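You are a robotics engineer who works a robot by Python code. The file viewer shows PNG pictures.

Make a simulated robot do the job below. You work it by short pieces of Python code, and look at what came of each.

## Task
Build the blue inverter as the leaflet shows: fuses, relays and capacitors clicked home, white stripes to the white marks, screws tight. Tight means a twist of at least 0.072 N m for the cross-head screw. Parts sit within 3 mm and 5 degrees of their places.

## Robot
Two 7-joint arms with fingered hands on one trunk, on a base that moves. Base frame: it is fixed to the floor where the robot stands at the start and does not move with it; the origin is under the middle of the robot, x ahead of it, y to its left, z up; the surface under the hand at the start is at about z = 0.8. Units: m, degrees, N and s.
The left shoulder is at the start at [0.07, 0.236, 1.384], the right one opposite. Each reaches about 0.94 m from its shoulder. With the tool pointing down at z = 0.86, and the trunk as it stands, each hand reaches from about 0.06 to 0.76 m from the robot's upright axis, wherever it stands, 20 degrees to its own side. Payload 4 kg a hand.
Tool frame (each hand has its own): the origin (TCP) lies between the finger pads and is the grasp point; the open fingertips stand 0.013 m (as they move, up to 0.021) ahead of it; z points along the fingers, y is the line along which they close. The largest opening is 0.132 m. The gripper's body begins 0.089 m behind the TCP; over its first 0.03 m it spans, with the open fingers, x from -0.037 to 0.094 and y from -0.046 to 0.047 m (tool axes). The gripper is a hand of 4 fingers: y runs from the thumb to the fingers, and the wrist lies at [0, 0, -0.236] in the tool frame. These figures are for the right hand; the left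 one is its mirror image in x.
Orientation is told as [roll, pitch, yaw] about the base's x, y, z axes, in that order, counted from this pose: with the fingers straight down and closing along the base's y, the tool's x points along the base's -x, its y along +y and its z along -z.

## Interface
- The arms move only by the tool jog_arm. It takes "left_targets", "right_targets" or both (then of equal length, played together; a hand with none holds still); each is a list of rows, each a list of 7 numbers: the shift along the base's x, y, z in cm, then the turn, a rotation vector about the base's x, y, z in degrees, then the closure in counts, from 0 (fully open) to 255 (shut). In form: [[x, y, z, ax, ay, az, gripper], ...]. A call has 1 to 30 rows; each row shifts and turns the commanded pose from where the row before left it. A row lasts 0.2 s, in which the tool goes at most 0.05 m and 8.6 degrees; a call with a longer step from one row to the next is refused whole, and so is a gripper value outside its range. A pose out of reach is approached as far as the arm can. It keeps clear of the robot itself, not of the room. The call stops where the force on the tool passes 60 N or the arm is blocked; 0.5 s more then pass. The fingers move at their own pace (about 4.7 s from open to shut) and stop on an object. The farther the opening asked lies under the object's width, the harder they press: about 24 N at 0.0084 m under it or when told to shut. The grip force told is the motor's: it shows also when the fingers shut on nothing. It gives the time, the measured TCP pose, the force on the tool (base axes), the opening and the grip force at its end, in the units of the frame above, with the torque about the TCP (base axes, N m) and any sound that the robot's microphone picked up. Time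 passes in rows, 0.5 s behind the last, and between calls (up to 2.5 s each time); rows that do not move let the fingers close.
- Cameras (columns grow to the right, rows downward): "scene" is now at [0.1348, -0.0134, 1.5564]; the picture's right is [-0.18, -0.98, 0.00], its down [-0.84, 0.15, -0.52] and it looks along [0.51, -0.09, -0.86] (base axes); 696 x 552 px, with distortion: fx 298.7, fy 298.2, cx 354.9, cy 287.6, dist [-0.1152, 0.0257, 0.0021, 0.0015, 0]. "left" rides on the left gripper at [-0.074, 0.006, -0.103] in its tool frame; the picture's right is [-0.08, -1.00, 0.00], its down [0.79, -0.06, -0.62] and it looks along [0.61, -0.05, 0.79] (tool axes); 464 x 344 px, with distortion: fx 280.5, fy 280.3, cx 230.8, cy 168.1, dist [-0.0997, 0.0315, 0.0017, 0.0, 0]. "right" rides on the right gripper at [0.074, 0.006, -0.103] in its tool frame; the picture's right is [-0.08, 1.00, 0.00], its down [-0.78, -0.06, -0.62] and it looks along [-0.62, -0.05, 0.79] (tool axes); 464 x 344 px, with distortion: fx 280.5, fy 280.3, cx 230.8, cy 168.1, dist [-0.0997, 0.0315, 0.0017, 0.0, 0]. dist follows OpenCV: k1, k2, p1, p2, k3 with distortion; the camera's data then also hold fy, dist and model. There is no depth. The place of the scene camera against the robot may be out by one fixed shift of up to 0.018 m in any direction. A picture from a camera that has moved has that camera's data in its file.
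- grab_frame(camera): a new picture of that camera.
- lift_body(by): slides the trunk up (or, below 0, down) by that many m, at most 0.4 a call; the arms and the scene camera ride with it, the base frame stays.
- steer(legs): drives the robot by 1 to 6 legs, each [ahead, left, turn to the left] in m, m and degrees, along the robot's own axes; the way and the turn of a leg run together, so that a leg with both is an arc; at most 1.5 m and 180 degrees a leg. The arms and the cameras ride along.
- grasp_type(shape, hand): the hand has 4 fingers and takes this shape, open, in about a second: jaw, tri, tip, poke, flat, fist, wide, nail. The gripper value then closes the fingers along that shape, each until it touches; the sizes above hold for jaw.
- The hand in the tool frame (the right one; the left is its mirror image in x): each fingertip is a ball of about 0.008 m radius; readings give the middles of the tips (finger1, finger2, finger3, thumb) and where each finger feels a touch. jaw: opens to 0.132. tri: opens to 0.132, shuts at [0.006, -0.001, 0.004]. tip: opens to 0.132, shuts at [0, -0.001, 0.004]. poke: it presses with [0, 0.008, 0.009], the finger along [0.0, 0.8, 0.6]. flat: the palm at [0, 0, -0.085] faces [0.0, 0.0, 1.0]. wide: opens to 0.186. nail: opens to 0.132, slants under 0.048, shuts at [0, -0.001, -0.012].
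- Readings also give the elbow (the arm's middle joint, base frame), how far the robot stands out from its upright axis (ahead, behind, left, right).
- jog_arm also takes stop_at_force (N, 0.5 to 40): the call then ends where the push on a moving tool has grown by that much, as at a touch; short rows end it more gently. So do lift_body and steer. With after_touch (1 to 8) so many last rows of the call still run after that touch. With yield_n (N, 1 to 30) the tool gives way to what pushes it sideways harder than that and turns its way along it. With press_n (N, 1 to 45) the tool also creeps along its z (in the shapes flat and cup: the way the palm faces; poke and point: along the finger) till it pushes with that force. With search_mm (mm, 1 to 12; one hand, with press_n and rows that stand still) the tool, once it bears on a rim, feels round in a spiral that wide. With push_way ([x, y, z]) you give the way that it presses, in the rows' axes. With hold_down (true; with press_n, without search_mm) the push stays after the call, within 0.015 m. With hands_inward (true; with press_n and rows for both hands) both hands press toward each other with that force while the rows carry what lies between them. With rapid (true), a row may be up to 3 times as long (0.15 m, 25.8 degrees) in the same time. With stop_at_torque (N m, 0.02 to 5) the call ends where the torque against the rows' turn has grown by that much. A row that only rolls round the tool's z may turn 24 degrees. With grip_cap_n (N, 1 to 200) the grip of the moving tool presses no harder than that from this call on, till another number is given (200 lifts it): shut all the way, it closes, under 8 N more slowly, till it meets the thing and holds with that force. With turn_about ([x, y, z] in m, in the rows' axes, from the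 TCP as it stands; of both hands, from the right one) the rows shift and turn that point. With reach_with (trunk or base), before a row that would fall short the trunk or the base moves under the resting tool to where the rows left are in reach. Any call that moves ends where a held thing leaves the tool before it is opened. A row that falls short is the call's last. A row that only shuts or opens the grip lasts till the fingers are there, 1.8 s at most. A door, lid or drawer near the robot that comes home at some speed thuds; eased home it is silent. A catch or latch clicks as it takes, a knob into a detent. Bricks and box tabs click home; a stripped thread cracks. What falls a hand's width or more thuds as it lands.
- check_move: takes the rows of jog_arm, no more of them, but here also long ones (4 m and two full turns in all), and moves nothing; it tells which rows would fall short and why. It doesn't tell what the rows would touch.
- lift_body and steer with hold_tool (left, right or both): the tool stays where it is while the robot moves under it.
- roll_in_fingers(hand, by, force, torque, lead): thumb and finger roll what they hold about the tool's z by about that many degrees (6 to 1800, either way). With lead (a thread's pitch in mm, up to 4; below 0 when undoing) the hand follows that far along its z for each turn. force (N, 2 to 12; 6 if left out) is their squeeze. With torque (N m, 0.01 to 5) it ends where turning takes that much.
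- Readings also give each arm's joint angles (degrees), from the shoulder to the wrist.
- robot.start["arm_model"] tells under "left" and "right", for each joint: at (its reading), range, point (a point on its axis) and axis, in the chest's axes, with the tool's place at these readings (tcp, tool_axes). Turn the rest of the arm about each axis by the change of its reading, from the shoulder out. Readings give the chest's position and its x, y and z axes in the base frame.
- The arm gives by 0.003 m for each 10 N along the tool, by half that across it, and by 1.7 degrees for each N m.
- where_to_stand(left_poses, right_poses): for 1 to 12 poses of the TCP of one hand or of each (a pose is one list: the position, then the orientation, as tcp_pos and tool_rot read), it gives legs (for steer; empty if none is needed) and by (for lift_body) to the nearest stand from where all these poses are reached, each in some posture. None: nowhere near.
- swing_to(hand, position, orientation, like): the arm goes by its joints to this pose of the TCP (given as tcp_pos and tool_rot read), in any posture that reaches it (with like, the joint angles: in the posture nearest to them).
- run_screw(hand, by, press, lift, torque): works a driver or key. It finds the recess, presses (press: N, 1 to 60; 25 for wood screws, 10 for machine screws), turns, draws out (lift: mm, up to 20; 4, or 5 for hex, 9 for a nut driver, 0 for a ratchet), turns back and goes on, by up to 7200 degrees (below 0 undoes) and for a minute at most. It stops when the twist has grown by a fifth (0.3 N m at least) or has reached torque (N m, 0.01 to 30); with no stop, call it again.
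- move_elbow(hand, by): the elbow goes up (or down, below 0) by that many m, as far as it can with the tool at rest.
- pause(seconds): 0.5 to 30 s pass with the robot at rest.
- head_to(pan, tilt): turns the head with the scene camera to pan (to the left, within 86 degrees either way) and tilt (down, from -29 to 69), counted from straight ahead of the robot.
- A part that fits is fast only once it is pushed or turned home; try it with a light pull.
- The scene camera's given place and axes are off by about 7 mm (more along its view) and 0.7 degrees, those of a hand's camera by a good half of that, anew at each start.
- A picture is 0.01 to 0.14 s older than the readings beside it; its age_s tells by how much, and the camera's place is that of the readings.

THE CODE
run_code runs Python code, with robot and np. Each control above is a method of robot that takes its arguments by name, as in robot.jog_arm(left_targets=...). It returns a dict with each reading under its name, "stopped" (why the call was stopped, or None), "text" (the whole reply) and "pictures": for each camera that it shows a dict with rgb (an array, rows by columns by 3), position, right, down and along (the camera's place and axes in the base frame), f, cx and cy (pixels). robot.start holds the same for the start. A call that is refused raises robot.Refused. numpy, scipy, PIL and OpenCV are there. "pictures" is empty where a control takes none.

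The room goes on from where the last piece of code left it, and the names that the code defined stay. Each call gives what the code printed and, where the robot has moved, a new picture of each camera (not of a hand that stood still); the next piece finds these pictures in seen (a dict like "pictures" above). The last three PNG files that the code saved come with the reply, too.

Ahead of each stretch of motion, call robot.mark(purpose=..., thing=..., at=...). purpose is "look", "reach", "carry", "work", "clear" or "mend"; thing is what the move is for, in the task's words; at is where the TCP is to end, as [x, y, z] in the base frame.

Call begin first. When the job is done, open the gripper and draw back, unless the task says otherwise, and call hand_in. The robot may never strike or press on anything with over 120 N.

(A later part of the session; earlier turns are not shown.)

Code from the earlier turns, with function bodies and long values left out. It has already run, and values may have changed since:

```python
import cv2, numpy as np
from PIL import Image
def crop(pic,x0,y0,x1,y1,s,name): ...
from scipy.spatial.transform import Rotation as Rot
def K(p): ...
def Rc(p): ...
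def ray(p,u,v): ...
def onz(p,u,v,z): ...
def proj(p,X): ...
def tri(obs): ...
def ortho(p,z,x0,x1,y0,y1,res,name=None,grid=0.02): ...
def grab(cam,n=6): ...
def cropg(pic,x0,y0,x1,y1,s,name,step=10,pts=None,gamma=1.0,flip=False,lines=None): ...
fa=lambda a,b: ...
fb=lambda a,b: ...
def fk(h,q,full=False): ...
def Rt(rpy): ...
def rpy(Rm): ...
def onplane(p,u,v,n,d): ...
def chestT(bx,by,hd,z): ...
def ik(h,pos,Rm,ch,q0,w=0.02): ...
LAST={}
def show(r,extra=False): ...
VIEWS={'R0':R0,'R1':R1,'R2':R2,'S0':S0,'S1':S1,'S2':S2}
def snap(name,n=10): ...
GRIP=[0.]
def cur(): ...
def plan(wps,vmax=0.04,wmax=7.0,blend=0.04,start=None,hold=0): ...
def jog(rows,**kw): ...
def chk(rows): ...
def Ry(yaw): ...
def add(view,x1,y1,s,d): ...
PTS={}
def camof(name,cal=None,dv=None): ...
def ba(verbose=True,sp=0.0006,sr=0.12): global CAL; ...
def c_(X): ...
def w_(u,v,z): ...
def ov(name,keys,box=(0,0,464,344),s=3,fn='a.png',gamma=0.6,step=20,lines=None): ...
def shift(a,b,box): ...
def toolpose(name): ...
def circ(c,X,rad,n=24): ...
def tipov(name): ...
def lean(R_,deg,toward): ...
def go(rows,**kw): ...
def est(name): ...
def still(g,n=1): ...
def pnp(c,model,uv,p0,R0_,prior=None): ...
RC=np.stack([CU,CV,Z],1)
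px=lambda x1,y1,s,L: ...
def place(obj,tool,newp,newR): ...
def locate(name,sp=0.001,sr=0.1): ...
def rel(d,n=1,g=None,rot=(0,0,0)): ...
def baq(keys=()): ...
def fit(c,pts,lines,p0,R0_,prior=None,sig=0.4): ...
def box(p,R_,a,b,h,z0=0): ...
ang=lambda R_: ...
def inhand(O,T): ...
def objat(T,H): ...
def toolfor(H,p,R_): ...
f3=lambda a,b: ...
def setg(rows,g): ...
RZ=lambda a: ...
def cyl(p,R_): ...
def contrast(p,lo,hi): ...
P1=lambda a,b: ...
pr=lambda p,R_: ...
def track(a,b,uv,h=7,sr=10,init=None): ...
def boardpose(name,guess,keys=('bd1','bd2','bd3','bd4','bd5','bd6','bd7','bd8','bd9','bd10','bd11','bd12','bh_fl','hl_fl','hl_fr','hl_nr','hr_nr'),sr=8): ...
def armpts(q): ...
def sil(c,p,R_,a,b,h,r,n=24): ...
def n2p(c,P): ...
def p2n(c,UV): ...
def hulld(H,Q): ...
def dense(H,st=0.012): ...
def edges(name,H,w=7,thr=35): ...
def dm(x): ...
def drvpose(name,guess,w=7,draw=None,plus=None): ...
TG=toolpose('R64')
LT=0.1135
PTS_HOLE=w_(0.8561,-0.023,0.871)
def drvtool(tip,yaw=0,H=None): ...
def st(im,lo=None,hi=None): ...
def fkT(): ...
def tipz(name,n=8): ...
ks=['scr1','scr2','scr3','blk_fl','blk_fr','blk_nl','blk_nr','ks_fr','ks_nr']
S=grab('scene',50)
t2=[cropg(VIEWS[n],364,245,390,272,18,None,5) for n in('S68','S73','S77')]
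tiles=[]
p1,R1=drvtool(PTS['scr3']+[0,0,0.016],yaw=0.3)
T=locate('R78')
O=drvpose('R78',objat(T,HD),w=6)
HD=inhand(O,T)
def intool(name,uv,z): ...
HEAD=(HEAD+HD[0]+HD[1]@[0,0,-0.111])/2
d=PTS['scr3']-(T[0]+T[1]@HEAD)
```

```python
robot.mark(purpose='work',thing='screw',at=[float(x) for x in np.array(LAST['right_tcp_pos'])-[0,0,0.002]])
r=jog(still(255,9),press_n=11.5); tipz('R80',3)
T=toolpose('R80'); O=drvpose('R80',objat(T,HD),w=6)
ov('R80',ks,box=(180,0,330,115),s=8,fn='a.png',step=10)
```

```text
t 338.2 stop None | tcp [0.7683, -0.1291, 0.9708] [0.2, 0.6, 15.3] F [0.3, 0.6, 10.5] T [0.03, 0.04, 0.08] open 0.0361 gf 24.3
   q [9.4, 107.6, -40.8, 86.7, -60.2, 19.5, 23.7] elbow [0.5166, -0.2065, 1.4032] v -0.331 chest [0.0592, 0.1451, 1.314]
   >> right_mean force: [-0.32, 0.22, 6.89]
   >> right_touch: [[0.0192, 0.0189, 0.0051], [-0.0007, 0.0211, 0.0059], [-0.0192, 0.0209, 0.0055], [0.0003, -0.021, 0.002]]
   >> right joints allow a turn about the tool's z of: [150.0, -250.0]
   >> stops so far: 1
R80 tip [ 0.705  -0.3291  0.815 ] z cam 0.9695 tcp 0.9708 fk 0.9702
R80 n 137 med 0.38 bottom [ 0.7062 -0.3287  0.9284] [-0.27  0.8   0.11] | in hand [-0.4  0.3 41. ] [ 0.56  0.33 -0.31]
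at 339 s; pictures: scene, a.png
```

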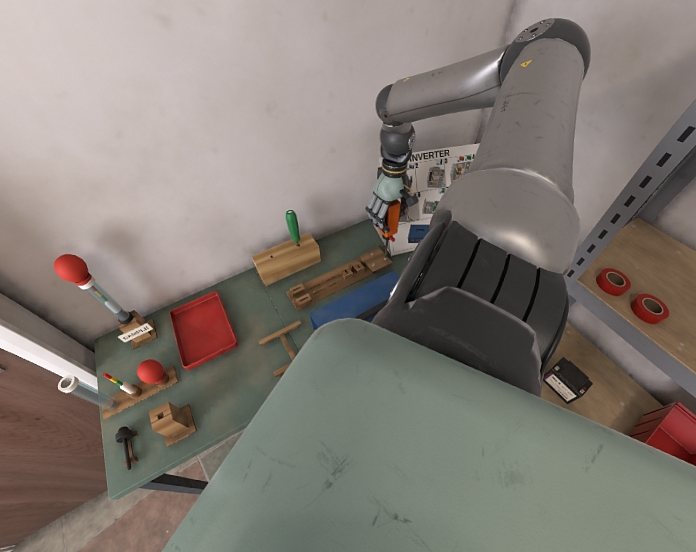

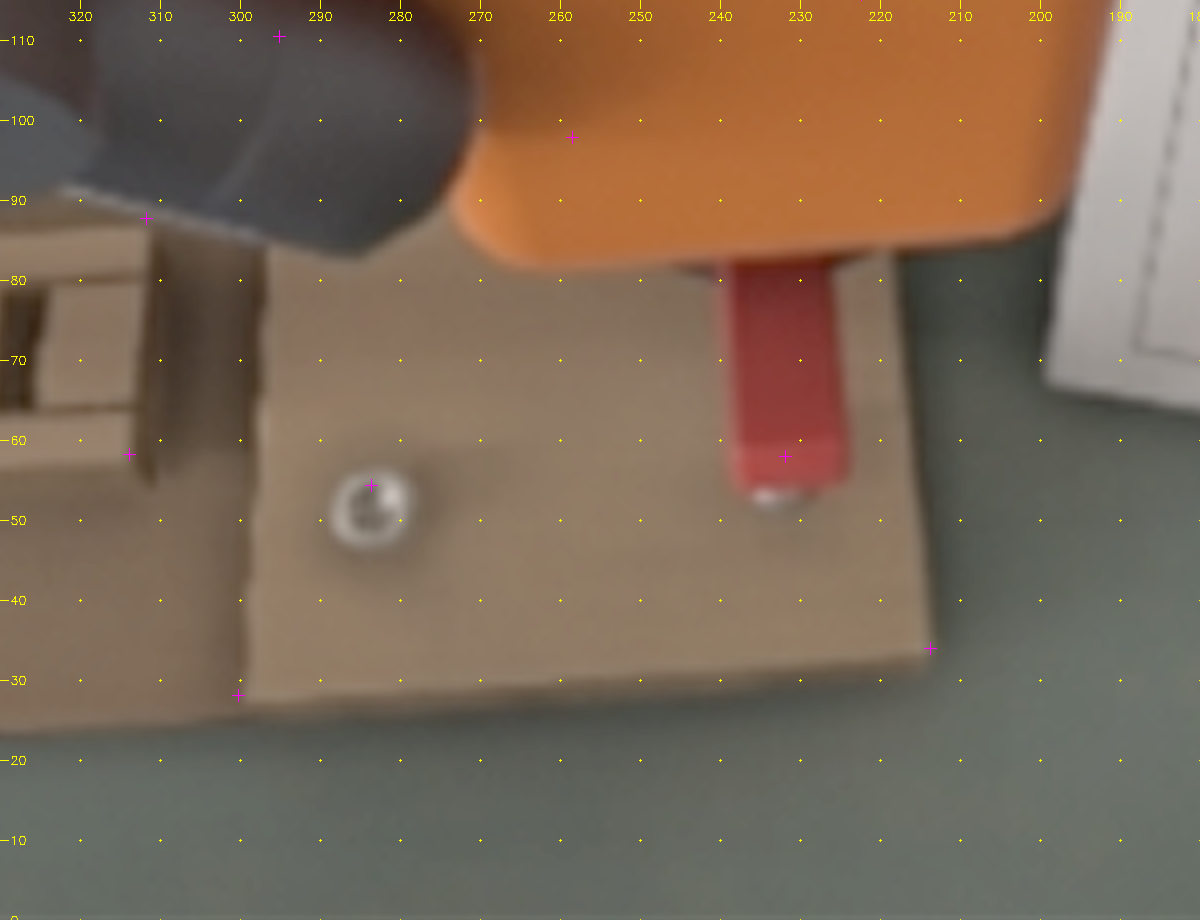

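```python
g=robot.grab_frame(camera='right'); print(g['text'][:600])
r=jog(rel((0,0,.008),6)+rel((0,0,.012),4)); tipz('R81',24)
ov('R81',ks,box=(180,0,330,115),s=8,fn='a.png',step=10)
S=grab('scene',30); VIEWS['S81']=S; cropg(S,364,240,396,272,22,'b.png',5);
```

```text
taken
t 344.3 stop None | tcp [0.7694, -0.1296, 0.9833] [0.3, 0.7, 15.2] F [-0.1, 0.2, -2.1] T [0.0, 0.0, 0.03] open 0.036 gf 24.1
   q [10.2, 109.2, -40.7, 87.6, -61.2, 20.6, 23.9] elbow [0.513, -0.205, 1.4128] v -0.328 chest [0.0605, 0.1456, 1.3147]
   >> right_touch: [[0.0187, 0.0188, 0.0053], [-0.0003, 0.0205, 0.0047], [-0.0189, 0.0214, 0.005], [-0.0007, -0.0212, 0.0034]]
   >> right joints allow a turn about the tool's z of: [150.0, -250.0]
   >> stops so far: 1
R81 tip [ 0.7053 -0.3284  0.8285] z cam 0.9840 tcp 0.9833 fk 0.9842
at 344 s; pictures: scene, right, a.png, b.png
```

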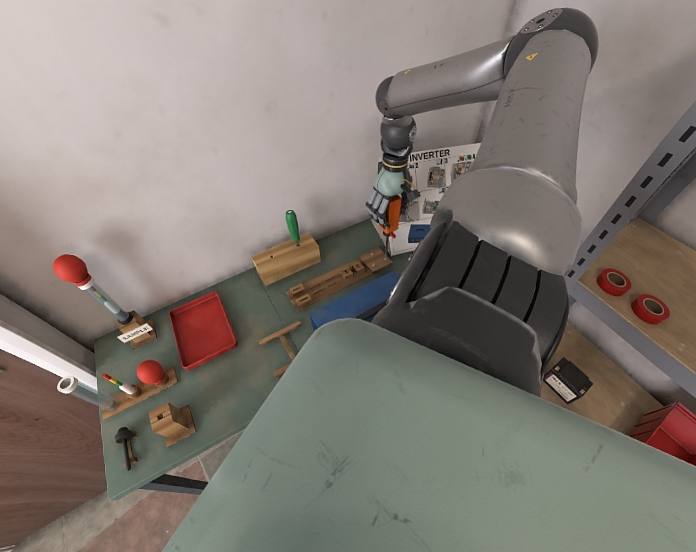

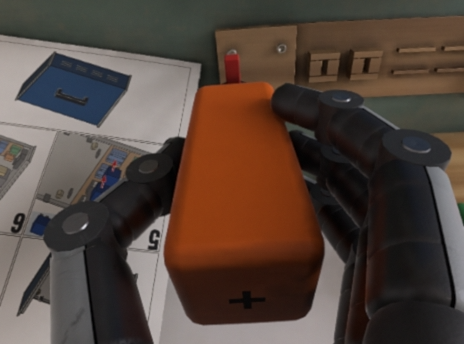

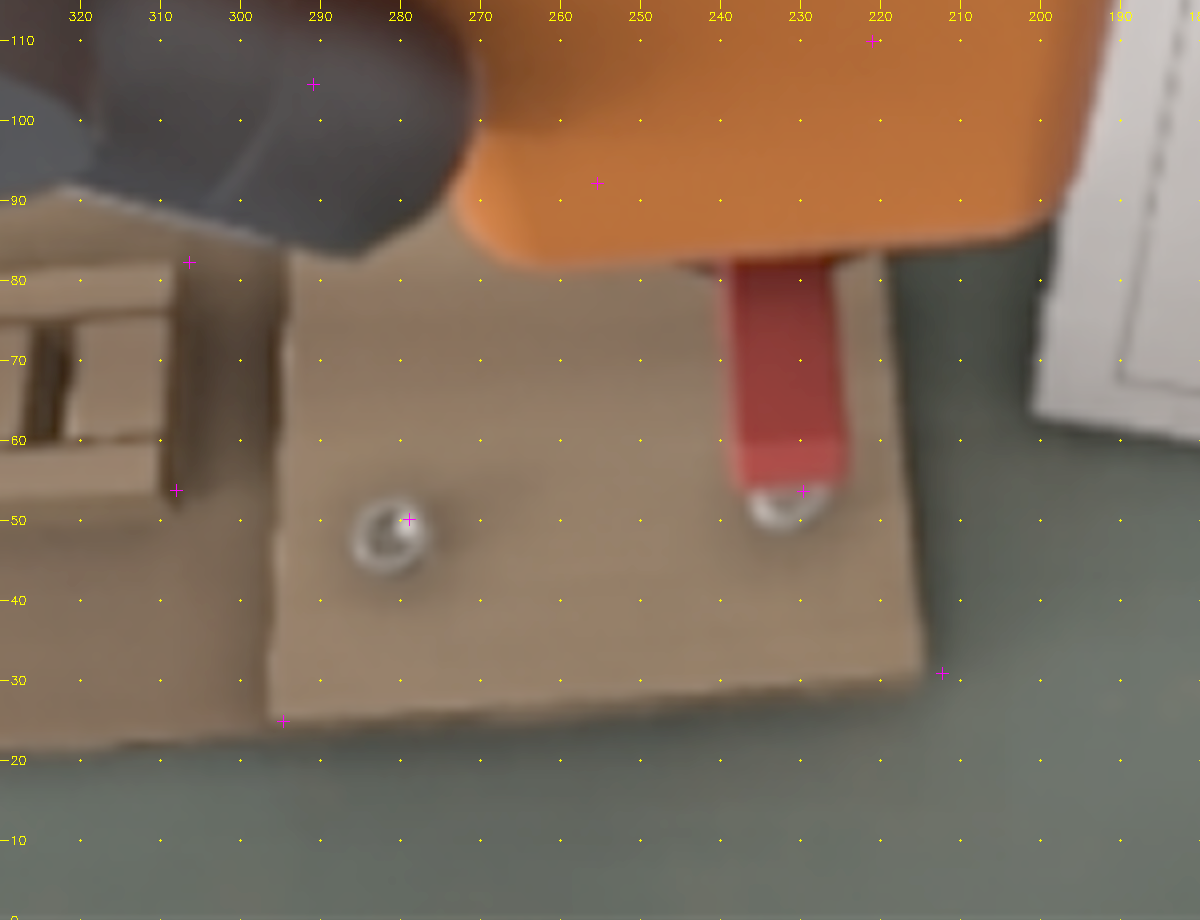

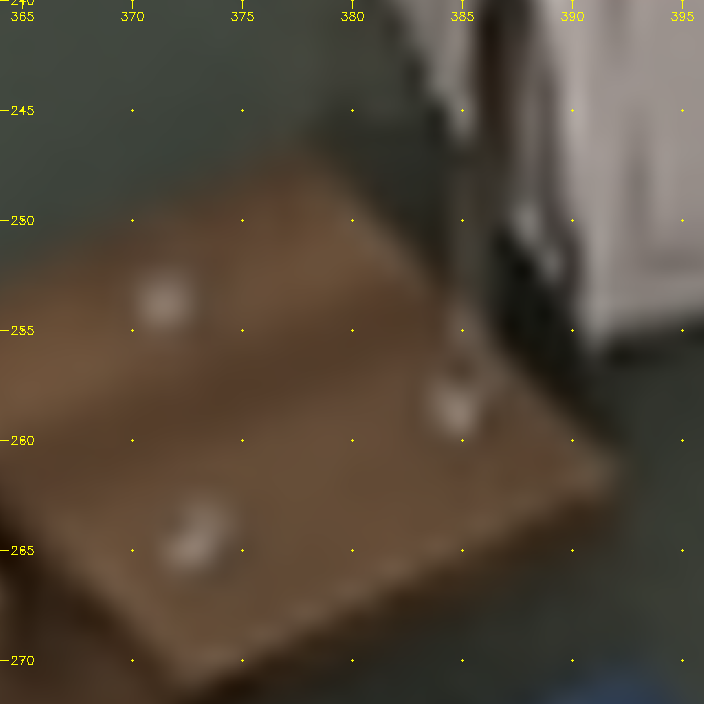

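```python
add('R81',330,115,8,{'scr3':(787,491),'blk_nl':(268,717),'blk_nr':(924,673),'ks_fr':(174,261),'ks_nr':(159,488)})
T=locate('R81'); O=drvpose('R81',objat(T,HD),w=7); HD=inhand(O,T); hf=HD[0]+HD[1]@[0,0,-0.111]; print('head point fit',np.round(hf*1e3,1))
HOFF=np.array([0.0004,-0.0002,0]); HEAD=hf+HOFF
d=PTS['scr3']-(T[0]+T[1]@HEAD); print(d*1e3)
robot.mark(purpose='mend',thing='screw',at=[float(x) for x in T[0]+d])
rows=rel((d[0],d[1],-0.009),3,rot=(0,0,15))+rel((0,0,-0.006),2)+still(255,1)
for i in range(4): rows+=rel((0,0,0.005))+rel((0,0,0),2,rot=(0,0,15))+rel((0,0,-0.005))+still(255,1)
r=jog(rows+still(255,2),turn_about=[float(x) for x in T[1]@HEAD]); tipz('R82',3)
ov('R82',ks,box=(160,0,310,115),s=8,fn='a.png',step=10)
```

```text
R81 located [ 0.2 -1.6  0. ] [-0.07 -0.01  0.  ] rms 0.15 vs tcp reading [-0.8  1.   0.7]
R81 n 146 med 0.34 bottom [ 0.7065 -0.3289  0.9424] [-0.35  0.47 -0.08] | in hand [-0.7  0.2 41.5] [ 0.7  -0.16 -0.23]
head point fit [ -1.   -1.2 152.5]
[  0.2341   0.0094 -12.6485]
t 350.0 stop None | tcp [0.767, -0.1276, 0.9695] [0.6, 0.5, 90.4] F [0.1, -0.2, 1.9] T [-0.02, 0.0, -0.01] open 0.0359 gf 23.6
   q [-4.2, 114.9, -38.8, 90.0, -47.3, 24.7, -43.6] elbow [0.5282, -0.1798, 1.4419] v -0.308 chest [0.0605, 0.1465, 1.3141]
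   >> right_mean force: [0.27, -0.33, 0.63]
   >> right_touch: [[0.0193, 0.0187, 0.0049], [-0.0003, 0.021, 0.0053], [-0.0192, 0.0202, 0.0049], [-0.0006, -0.021, 0.0032]]
   >> right joints allow a turn about the tool's z of: [230.0, -170.0]
   >> stops so far: 1
R82 tip [ 0.7044 -0.329   0.8158] z cam 0.9723 tcp 0.9695 fk 0.9711
at 350 s; pictures: scene, right, a.png
```

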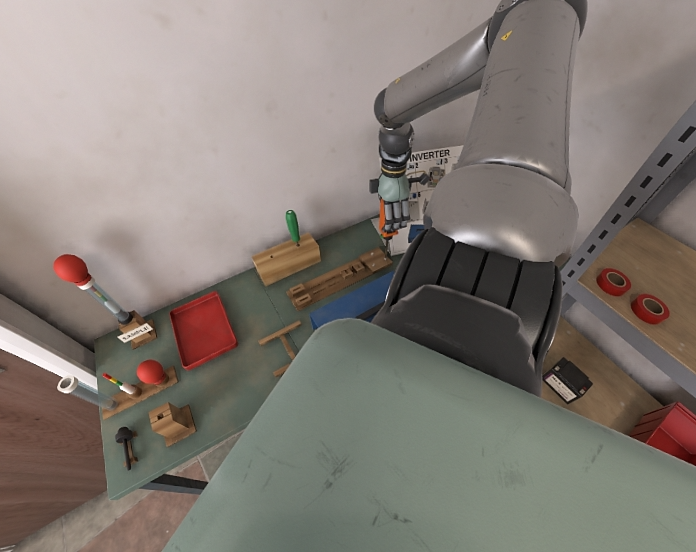

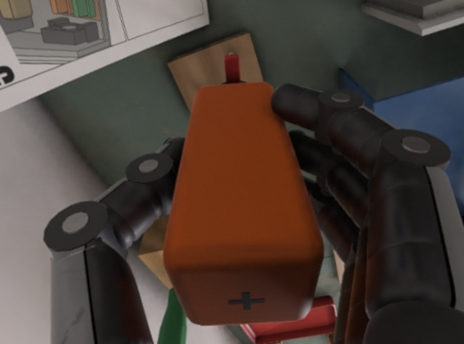

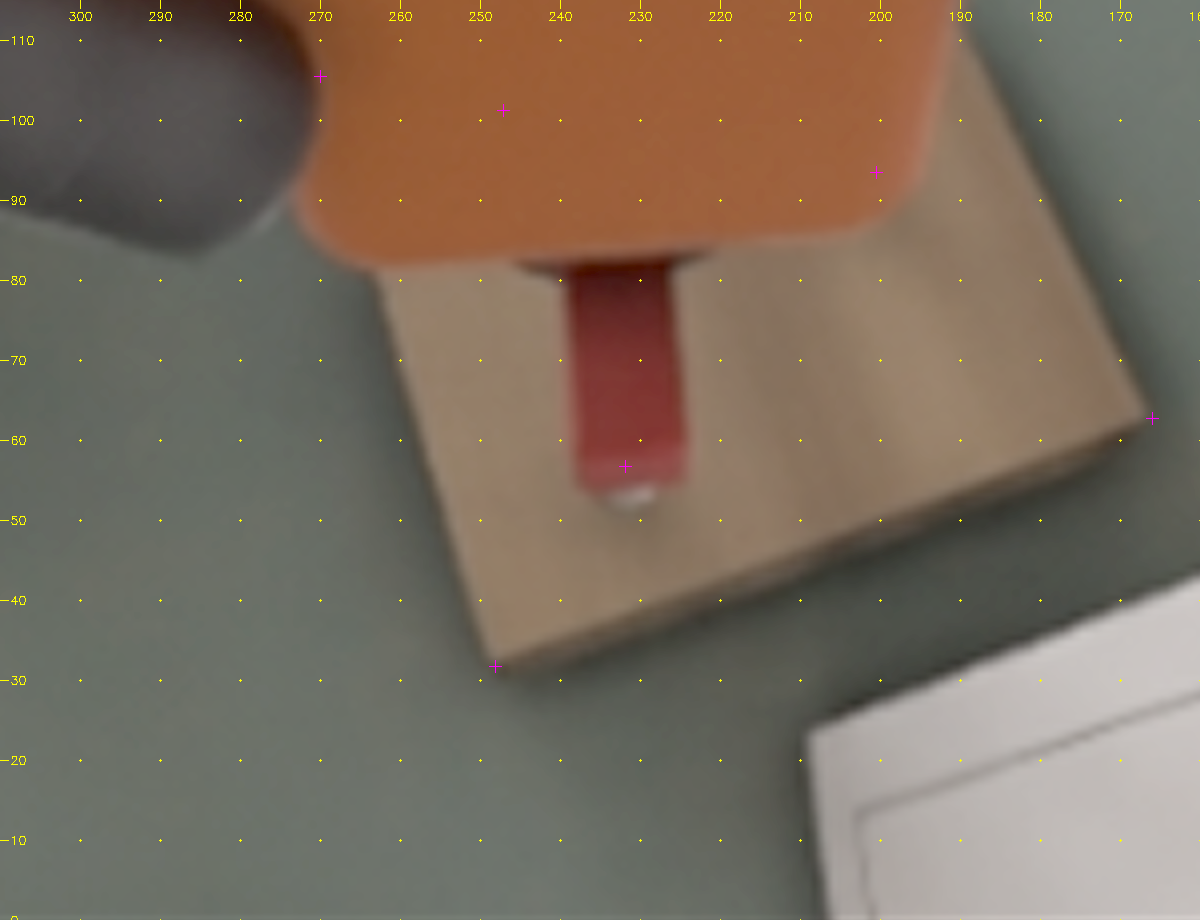

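```python
r=jog(rel((0,0,.006),4)+rel((0,0,.018),5)); tipz('R83',24)
ov('R83',ks,box=(160,0,310,115),s=8,fn='a.png',step=10)
S=grab('scene',30); VIEWS['S83']=S; cropg(S,364,240,396,272,22,'b.png',5)
for n in VIEWS:
    if n[0]=='R':
        c=camof(n); X=np.array([0.868,-0.378,0.94]); d=X-c['position']; z=d@c['along']
        if z>0 and z/np.linalg.norm(d)>.7:
            u,v=proj(c,X)[0]
            if 10<u<454 and 10<v<334: print(n,round(u),round(v),round(z,2),end=' | ')
```

```text
t 352.1 stop None | tcp [0.7673, -0.1296, 0.9924] [0.6, 0.5, 90.3] F [0.4, -0.9, -3.7] T [-0.03, -0.03, -0.02] open 0.0359 gf 24.1
   q [-2.1, 117.5, -39.8, 91.2, -48.1, 26.6, -43.5] elbow [0.516, -0.1768, 1.456] v -0.302 chest [0.0605, 0.1446, 1.3138]
   >> right_touch: [[0.0186, 0.0186, 0.005], [0.0007, 0.0216, 0.0053], [-0.0183, 0.0211, 0.0047], [-0.0005, -0.0207, 0.0022]]
   >> right joints allow a turn about the tool's z of: [230.0, -170.0]
   >> stops so far: 1
R83 tip [ 0.7038 -0.3306  0.8375] z cam 0.9927 tcp 0.9924 fk 0.9929
R0 199 267 0.52 | R1 161 263 0.51 | R2 162 263 0.51 | R5 101 163 0.25 | R68 179 307 0.37 | R69 176 330 0.35 |
at 352 s; pictures: scene, right, a.png, b.png
```

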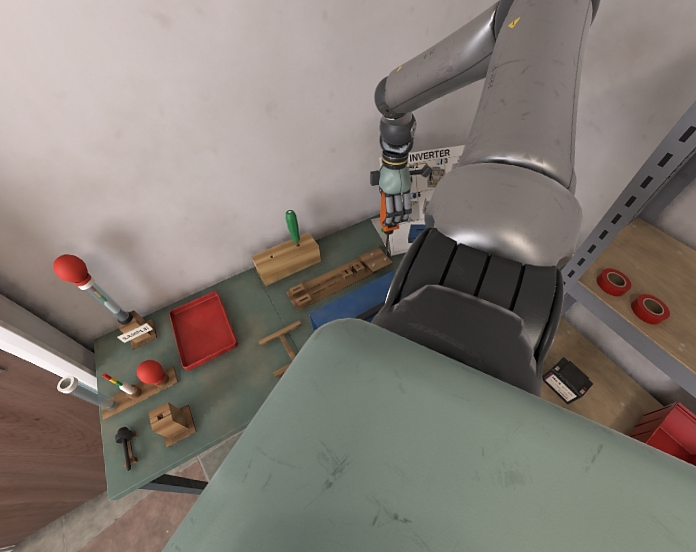

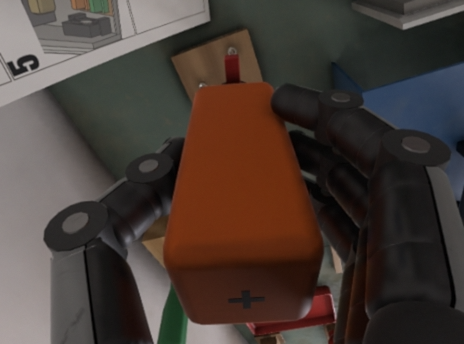

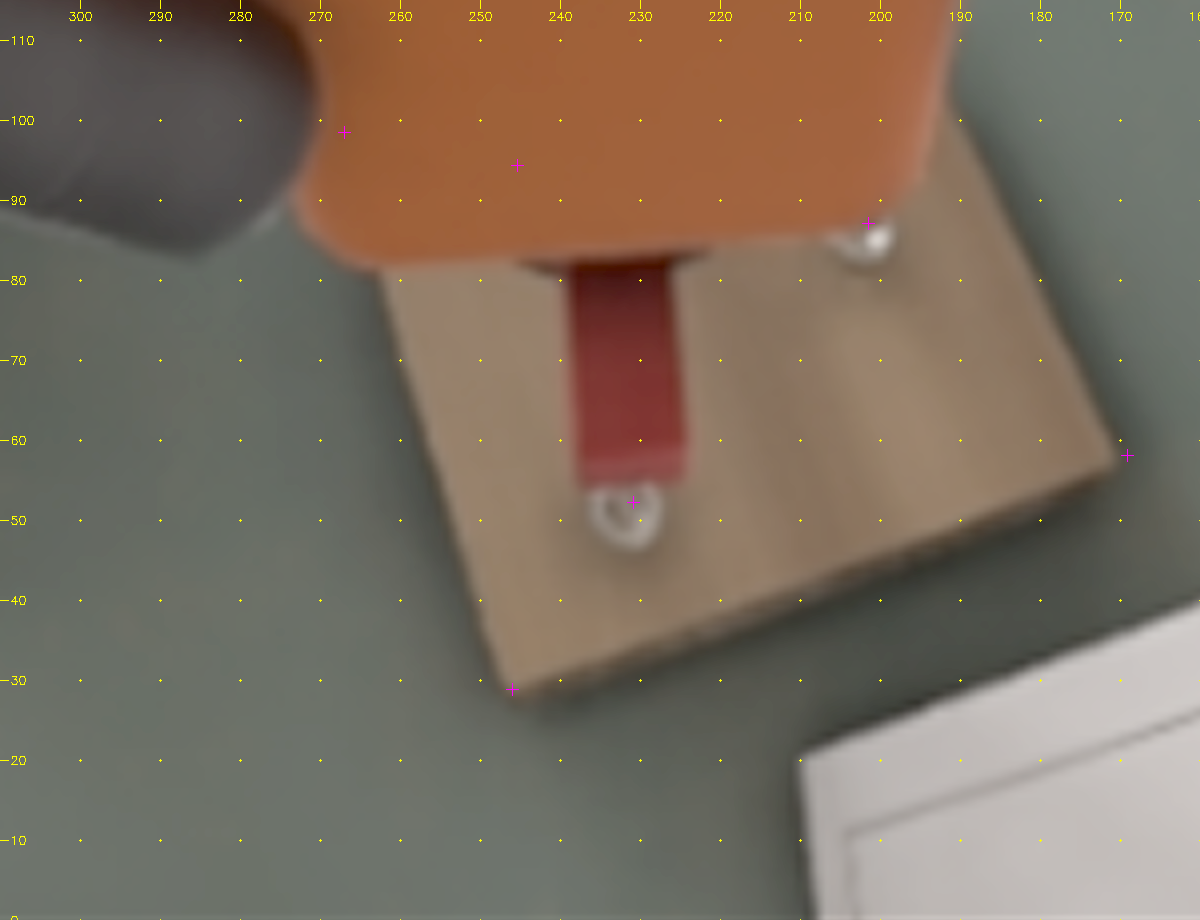

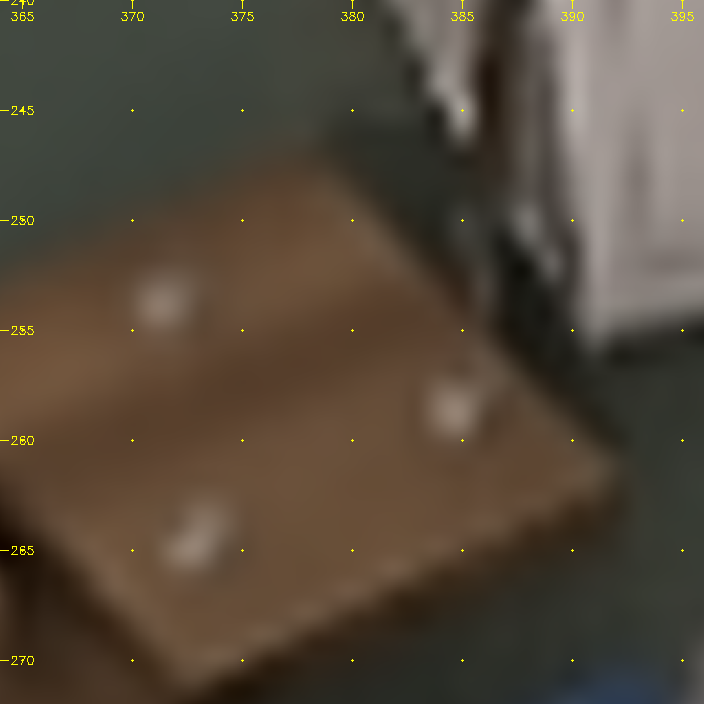

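```python
cropg(VIEWS['R5'],0,60,200,290,5,'a.png',0,gamma=0.9,flip=True)
cropg(VIEWS['R2'],110,215,220,310,11,'b.png',0,gamma=0.9,flip=True)
tiles=[]
for n in VIEWS:
    if n[0]=='R' and int(n[1:].rstrip('abcdefg'))<58:
        c=camof(n)
        for k,X in(('fl',PTS['so_fl']),('nl',PTS['so_nl']),('fr',w_(0.5591,-0.5669,0.8245))):
            d=X-c['position']; z=d@c['along']
            if z>0 and z/np.linalg.norm(d)>0.65:
                u,v=proj(c,X)[0]
                if 12<u<452 and 12<v<332 and z<0.26:
                    h=0.013*280/z; im=cropg(VIEWS[n],u-h,v-h,u+h,v+h,200/(2*h),None,0,gamma=0.6,flip=True); im=cv2.resize(im,(200,200)); cv2.putText(im,'%s %s %.2f el%d'%(n,k,z,np.degrees(np.arcsin(-d[2]/np.linalg.norm(d)))),(2,12),0,.45,(255,255,0))
                    m=im[70:130,70:130].mean((0,1))
                    if m[0]-m[2]>12: tiles.append(im)
print(len(tiles)); tiles=tiles[:28]
while len(tiles)%7: tiles.append(np.zeros_like(tiles[0]))
Image.fromarray(np.vstack([np.hstack(tiles[i:i+7]) for i in range(0,len(tiles),7)])).save('c.png')
```

```text
11
at 352 s; pictures: a.png, b.png, c.png
```

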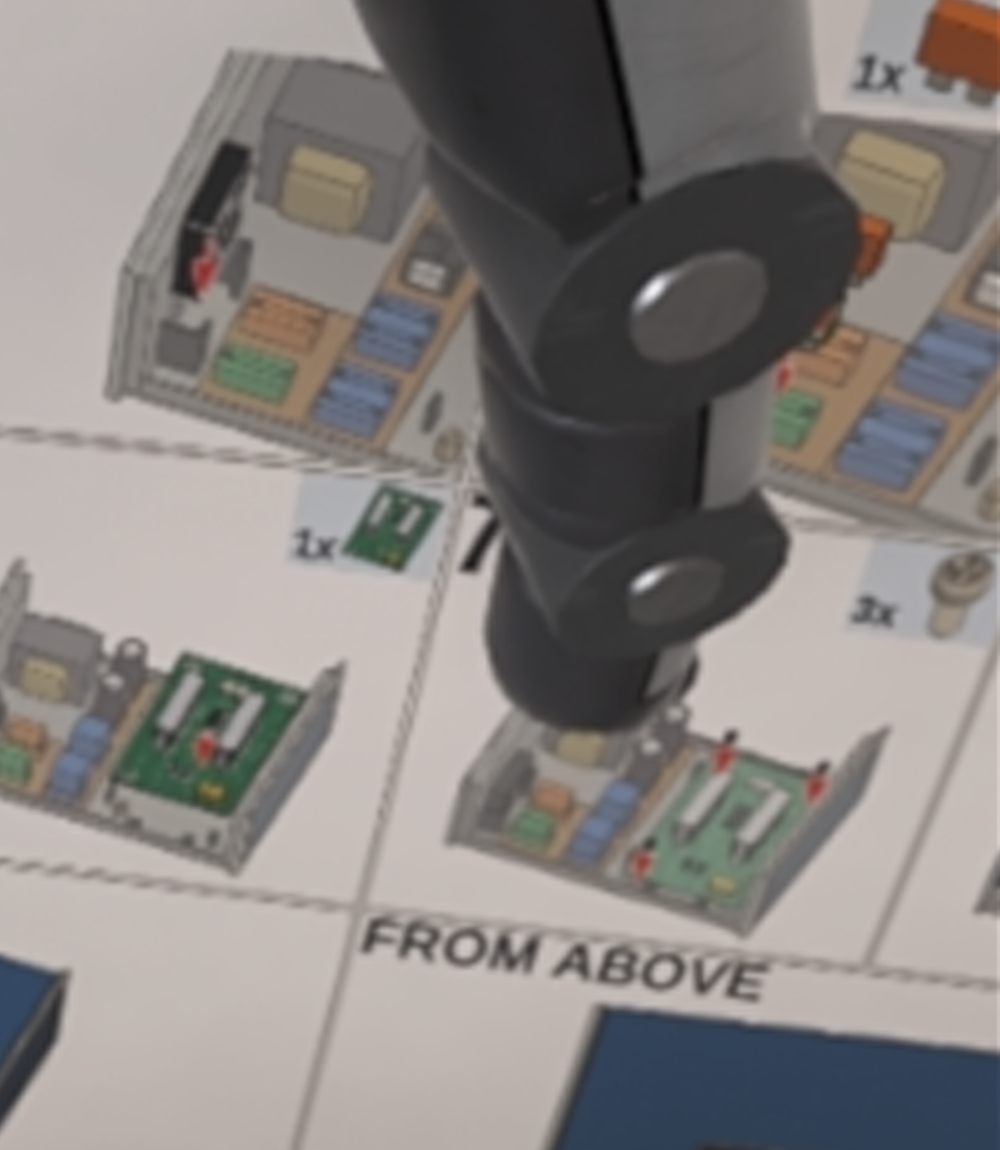

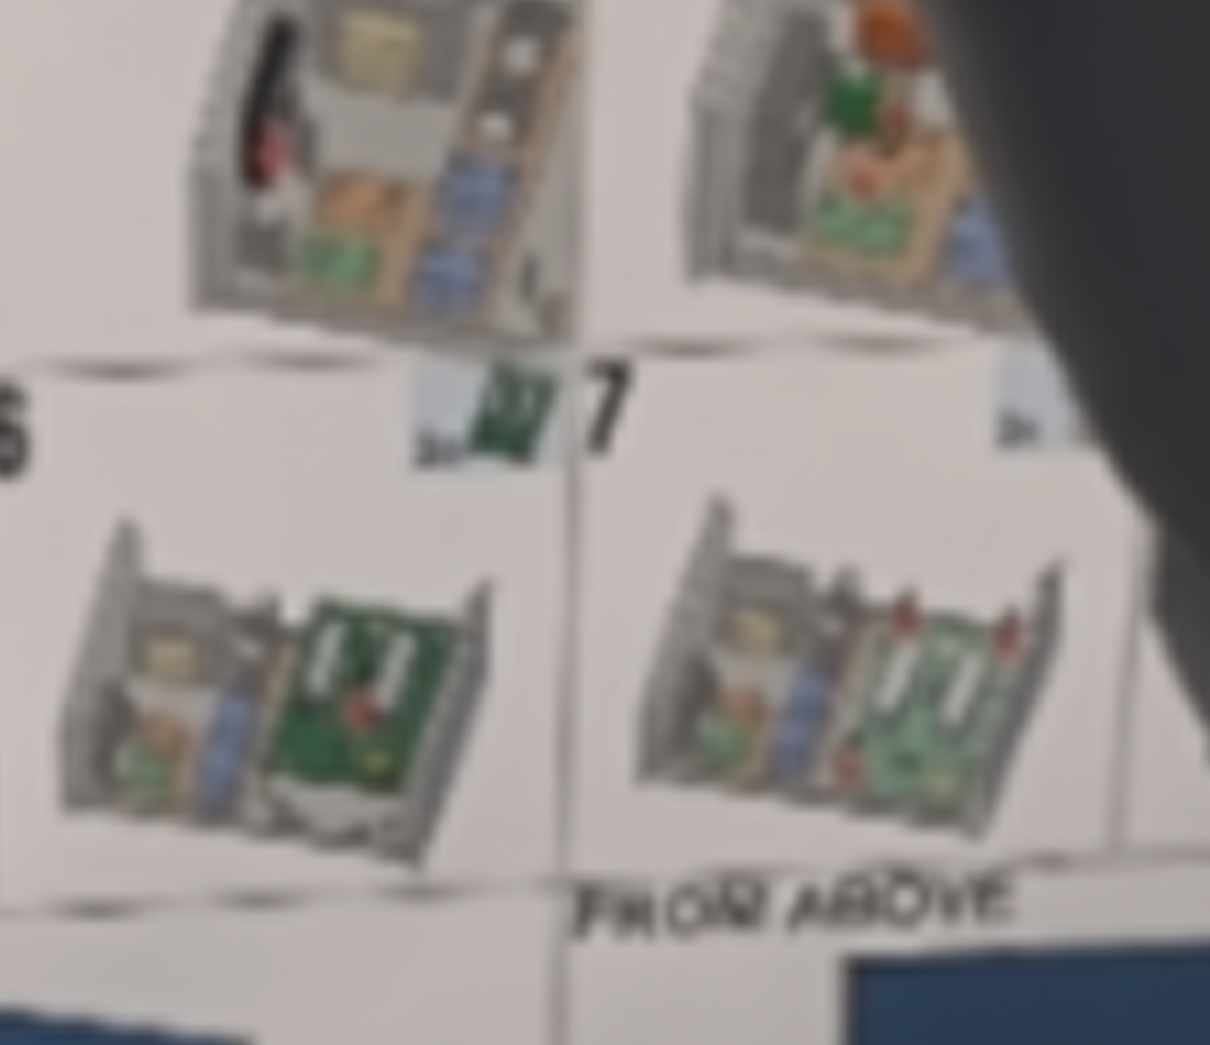

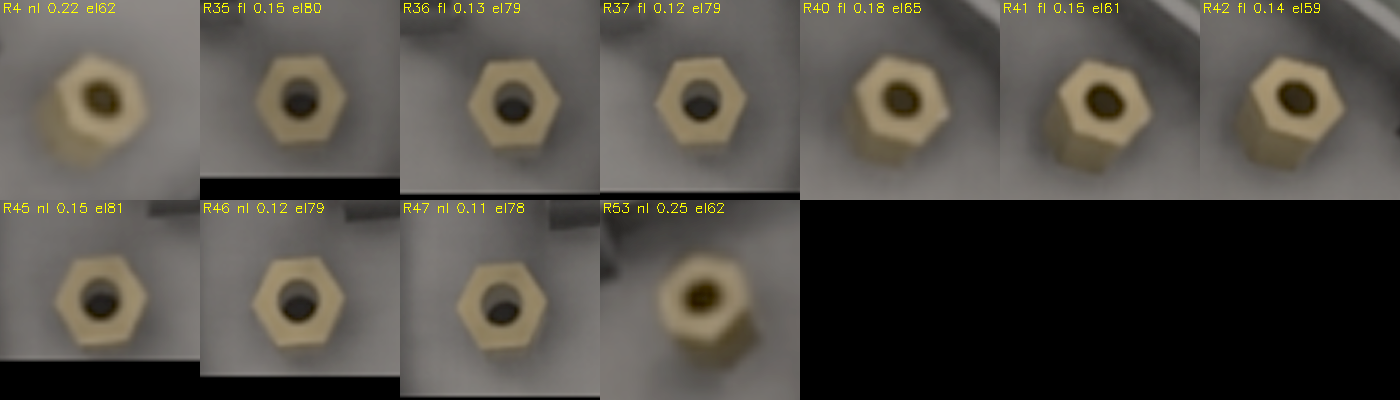

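```python
T=toolpose('R83'); O=drvpose('R83',objat(T,HD),w=7); HD=inhand(O,T); print(np.round((HD[0]+HD[1]@[0,0,-LT])*1e3,1))
p1,R1=drvtool(PTS_HOLE+[0,0,0.02],yaw=-0.7)
robot.mark(purpose='carry',thing='electric screwdriver',at=[float(x) for x in TG[0]])
Rm=Rot.from_euler('z',60,degrees=True).as_matrix()@R1
r=go(plan([(T[0]+w_(0,0.03,0.04),Rm,None),(w_(0.765,-0.04,1.052),R1,None),(p1,R1,None)],start=est('R83'),vmax=0.03,blend=0.04))
if not r['stopped']:
    tipz('R84',20); T=toolpose('R84'); O=drvpose('R84',objat(T,HD),w=7)
    c=camof('R84'); ax=O[0]+O[1]@[0,0,-LT]; ax[2]=0.871; print(proj(c,[ax,PTS_HOLE]))
    cropg(VIEWS['R84'],212,38,252,88,20,'a.png',5,gamma=0.6,flip=True,pts=proj(c,[ax]))
```

```text
R83 n 153 med 0.30 bottom [ 0.7045 -0.3296  0.9513] [-0.26  0.18 74.5 ] | in hand [-0.7 -0.  41.4] [ 0.64 -0.23  0.16]
[ -1.2  -1.3 154.9]
t 356.3 stop None | tcp [0.8306, 0.2072, 1.0461] [0.3, 0.3, 15.4] F [0.1, 0.7, -3.6] T [-0.01, -0.03, 0.01] open 0.0359 gf 23.9
   q [-54.0, 138.9, 21.8, 71.8, -56.0, 38.0, 55.9] elbow [0.5937, 0.0398, 1.4495] v -0.112 chest [0.0602, 0.1486, 1.3157]
   >> right_touch: [[0.0185, 0.0191, 0.0052], [0.0003, 0.0213, 0.0053], [-0.019, 0.0217, 0.005], [0.0004, -0.0207, 0.0025]]
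   >> right joints allow a turn about the tool's z of: [130.0, -240.0]
   >> stops so far: 1
R84 tip [ 0.8552 -0.0206  0.8907] z cam 1.0456 tcp 1.0461 fk 1.0476
R84 n 144 med 0.32 bottom [ 0.856  -0.0197  1.0041] [-0.37  0.05 -0.34] | in hand [-0.8  0.1 41.4] [ 0.64 -0.28  0.02]
[[231.8225  51.4765]
 [229.143   51.8968]]
at 356 s; pictures: scene, right, a.png
```

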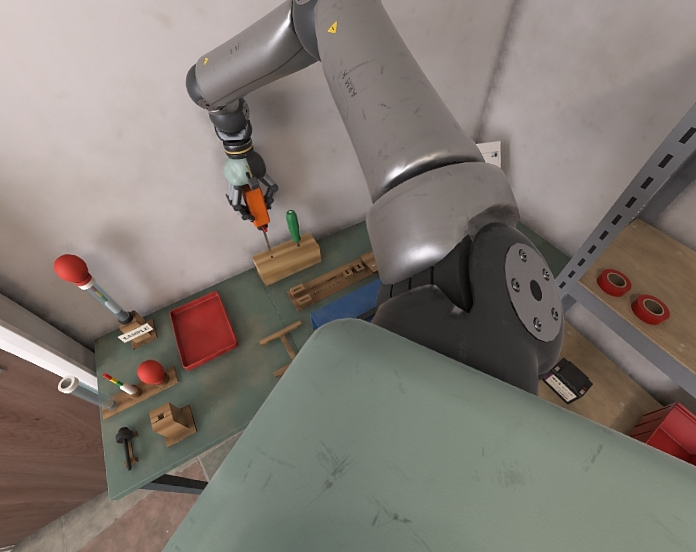

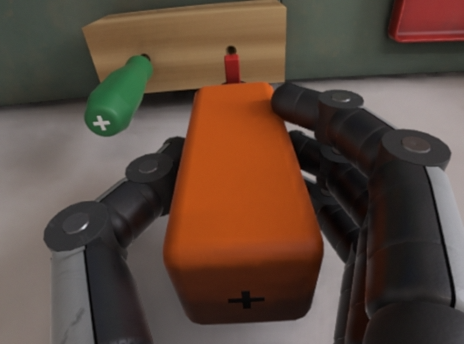

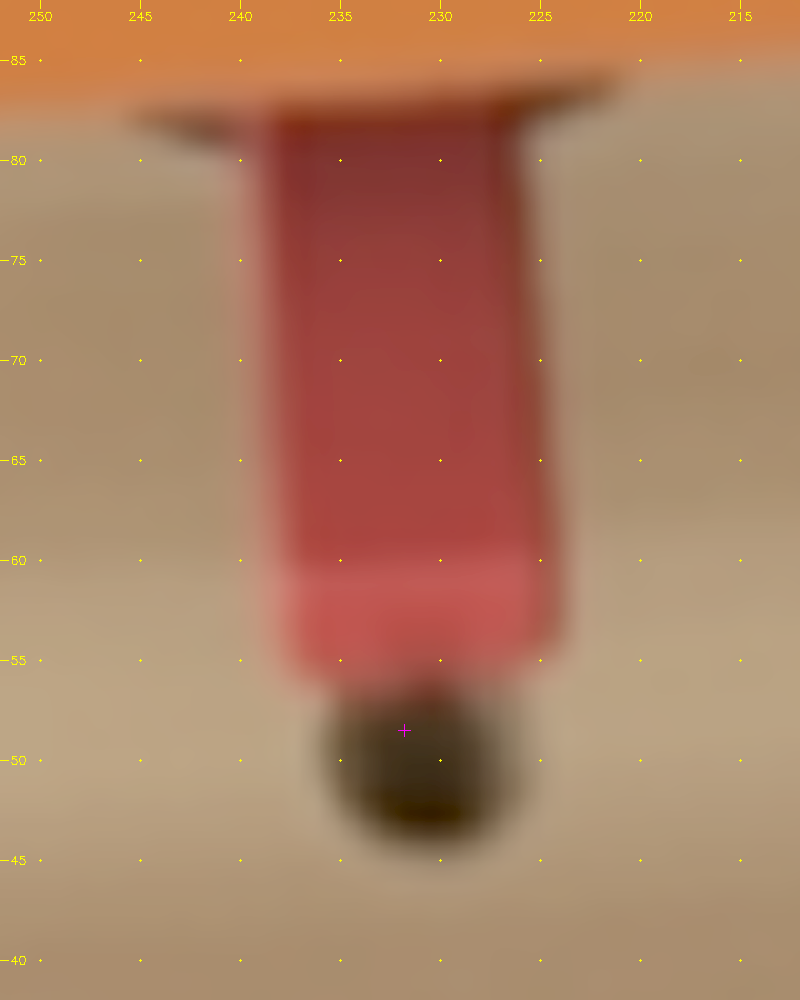

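```python
d=onz(c,230.7,50.3,0.871)-ax; print(d*1e3)
r=jog(rel((d[0],d[1],-0.012),3)+rel((0,0,-0.065),13)+rel((0,0,-0.012),6),stop_at_force=4); tipz('R85',6)
T=toolpose('R85'); O=drvpose('R85',objat(T,HD),w=7)
```

```text
[-0.8982 -1.2709  0.    ]
t 361.4 stop stopped in row 22 (right hand): the force on the tool changed by as much as was asked; the commanded pose now lies on the row's line, as far along as the tool got | tcp [0.8294, 0.2052, 0.9599] [0.3, 0.3, 15.4] F [-0.4, 0.8, -1.8] T [0.03, -0.06, 0.02] open 0.0358 gf 24.2
   q [-64.1, 137.3, 24.0, 70.9, -48.4, 32.4, 59.2] elbow [0.6108, 0.0422, 1.4041] v -0.114 chest [0.0601, 0.1485, 1.3157]
   >> right_touch: [[0.0196, 0.0194, 0.0045], [-0.0002, 0.0207, 0.0053], [-0.0188, 0.0213, 0.0054], [0.0003, -0.021, 0.0034]]
   >> right joints allow a turn about the tool's z of: [110.0, -240.0]
   >> stops so far: 1
   >> stopped in row 22 (right hand): the force on the tool changed by as much as was asked; the commanded pose now lies on the row's line, as far along as the tool got
R85 tip [ 0.8536 -0.0231  0.8055] z cam 0.9614 tcp 0.9599 fk 0.9624
R85 n 142 med 0.37 bottom [ 0.8549 -0.0226  0.9199] [-0.17 -0.84 -0.22] | in hand [-1.3  0.3 41.4] [ 0.43 -1.08 -0.02]
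at 361 s; pictures: scene, right
```

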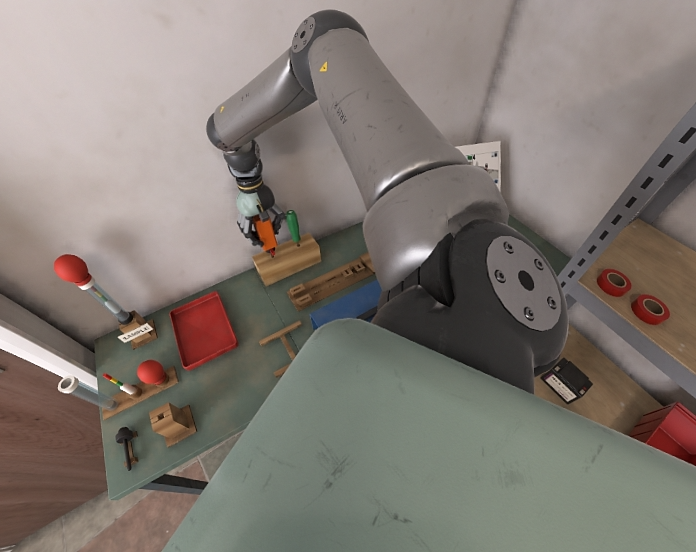

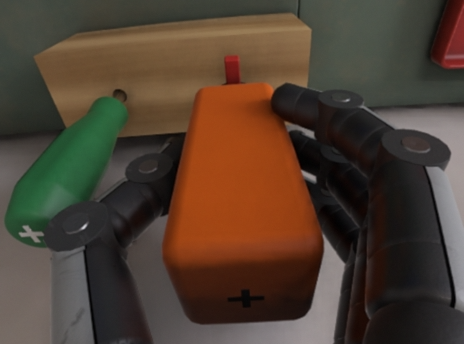

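```python
robot.mark(purpose='clear',thing='electric screwdriver',at=[float(x) for x in w_(0.72,-0.15,0.965)])
r=jog(still(143,1))
if LAST['right_opening']>0.05:
    r=go(plan([(w_(0.765,-0.023,0.972),Ry(15.5),None),(w_(0.715,-0.16,0.955),Ry(30),None)],start=est('R85'),vmax=0.03,blend=0.025))
    if not r['stopped']:
        robot.mark(purpose='reach',thing='first screw',at=[float(x) for x in w_(0.7045,-0.2835,0.816)])
        r=robot.grasp_type(shape='nail',hand='right'); GRIP[0]=0; show(r,True)
        snap('R86',8); cropg(VIEWS['R86'],0,0,464,344,3,'a.png',20,gamma=0.7,flip=True)
for n in('R33','R34','R36'): print(n,VIEWS[n]['tips'].tolist())
print([ (k,c_(PTS[k])) for k in('ks_fr','ks_nr','leaf_bl')])
print([onz(camof('R61'),464-a/3,344-b/3,0.8) for a,b in((470,358),(1345,470))])
```

```text
t 362.7 stop None | tcp [0.8291, 0.203, 0.9587] [0.2, 0.3, 15.2] F [-0.3, -0.1, 0.5] T [0.04, 0.01, -0.02] open 0.0582 gf 0.0
   q [-64.2, 137.3, 24.0, 70.8, -48.4, 32.6, 59.1] elbow [0.6108, 0.0422, 1.4041] v -0.114 chest [0.0597, 0.1485, 1.3158]
   >> right_mean force: [-0.02, 0.18, -0.4]
   >> right joints allow a turn about the tool's z of: [110.0, -240.0]
   >> stops so far: 1
t 365.2 stop None | tcp [0.7333, 0.0356, 0.956] [0.5, 0.1, 29.8] F [-0.4, -0.5, 0.2] T [0.04, 0.0, 0.02] open 0.0583 gf 0.0
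   q [-24.8, 109.1, -1.9, 102.1, -59.0, 11.7, 34.4] elbow [0.5579, -0.1548, 1.4058] v -0.291 chest [0.0595, 0.1451, 1.3145]
   >> right joints allow a turn about the tool's z of: [140.0, -230.0]
   >> stops so far: 1
t 366.1 stop None | tcp [0.7332, 0.0356, 0.956] [0.5, 0.1, 29.7] F [-0.9, 0.3, 0.1] T [-0.03, 0.0, 0.01] open 0.1306 gf 0.1
   q [-24.9, 109.2, -1.8, 102.2, -59.0, 11.7, 34.5] elbow [0.5579, -0.1548, 1.4058] v -0.291 chest [0.0595, 0.1451, 1.3145]
   >> stops so far: 1
   tips [[0.0227, 0.0959, -0.0073], [0.0001, 0.0731, 0.0054], [-0.0237, 0.0973, -0.0084], [-0.0003, -0.0731, 0.0039]] [0.0582, 0.1429, 45.1]
R33 [[0.0233, 0.1027, -0.0123], [-0.0002, 0.0246, 0.0061], [-0.0227, 0.1029, -0.0117], [0.0001, -0.0271, 0.0037]]
R34 [[0.0239, 0.0791, 0.004], [-0.0001, 0.0155, 0.0053], [-0.0231, 0.0829, 0.0035], [-0.0001, -0.0178, 0.003]]
R36 [[0.0239, 0.0791, 0.004], [-0.0001, 0.0155, 0.0053], [-0.0231, 0.0829, 0.0035], [-0.0001, -0.0178, 0.003]]
[('ks_fr', array([ 0.7402, -0.2552,  0.8162])), ('ks_nr', array([ 0.7119, -0.2555,  0.8159])), ('leaf_bl', array([ 0.7164, -0.3605,  0.805 ]))]
[array([ 0.7882, -0.2139,  0.8   ]), array([ 0.7965, -0.5801,  0.8   ])]
at 366 s; pictures: scene, right, a.png
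```

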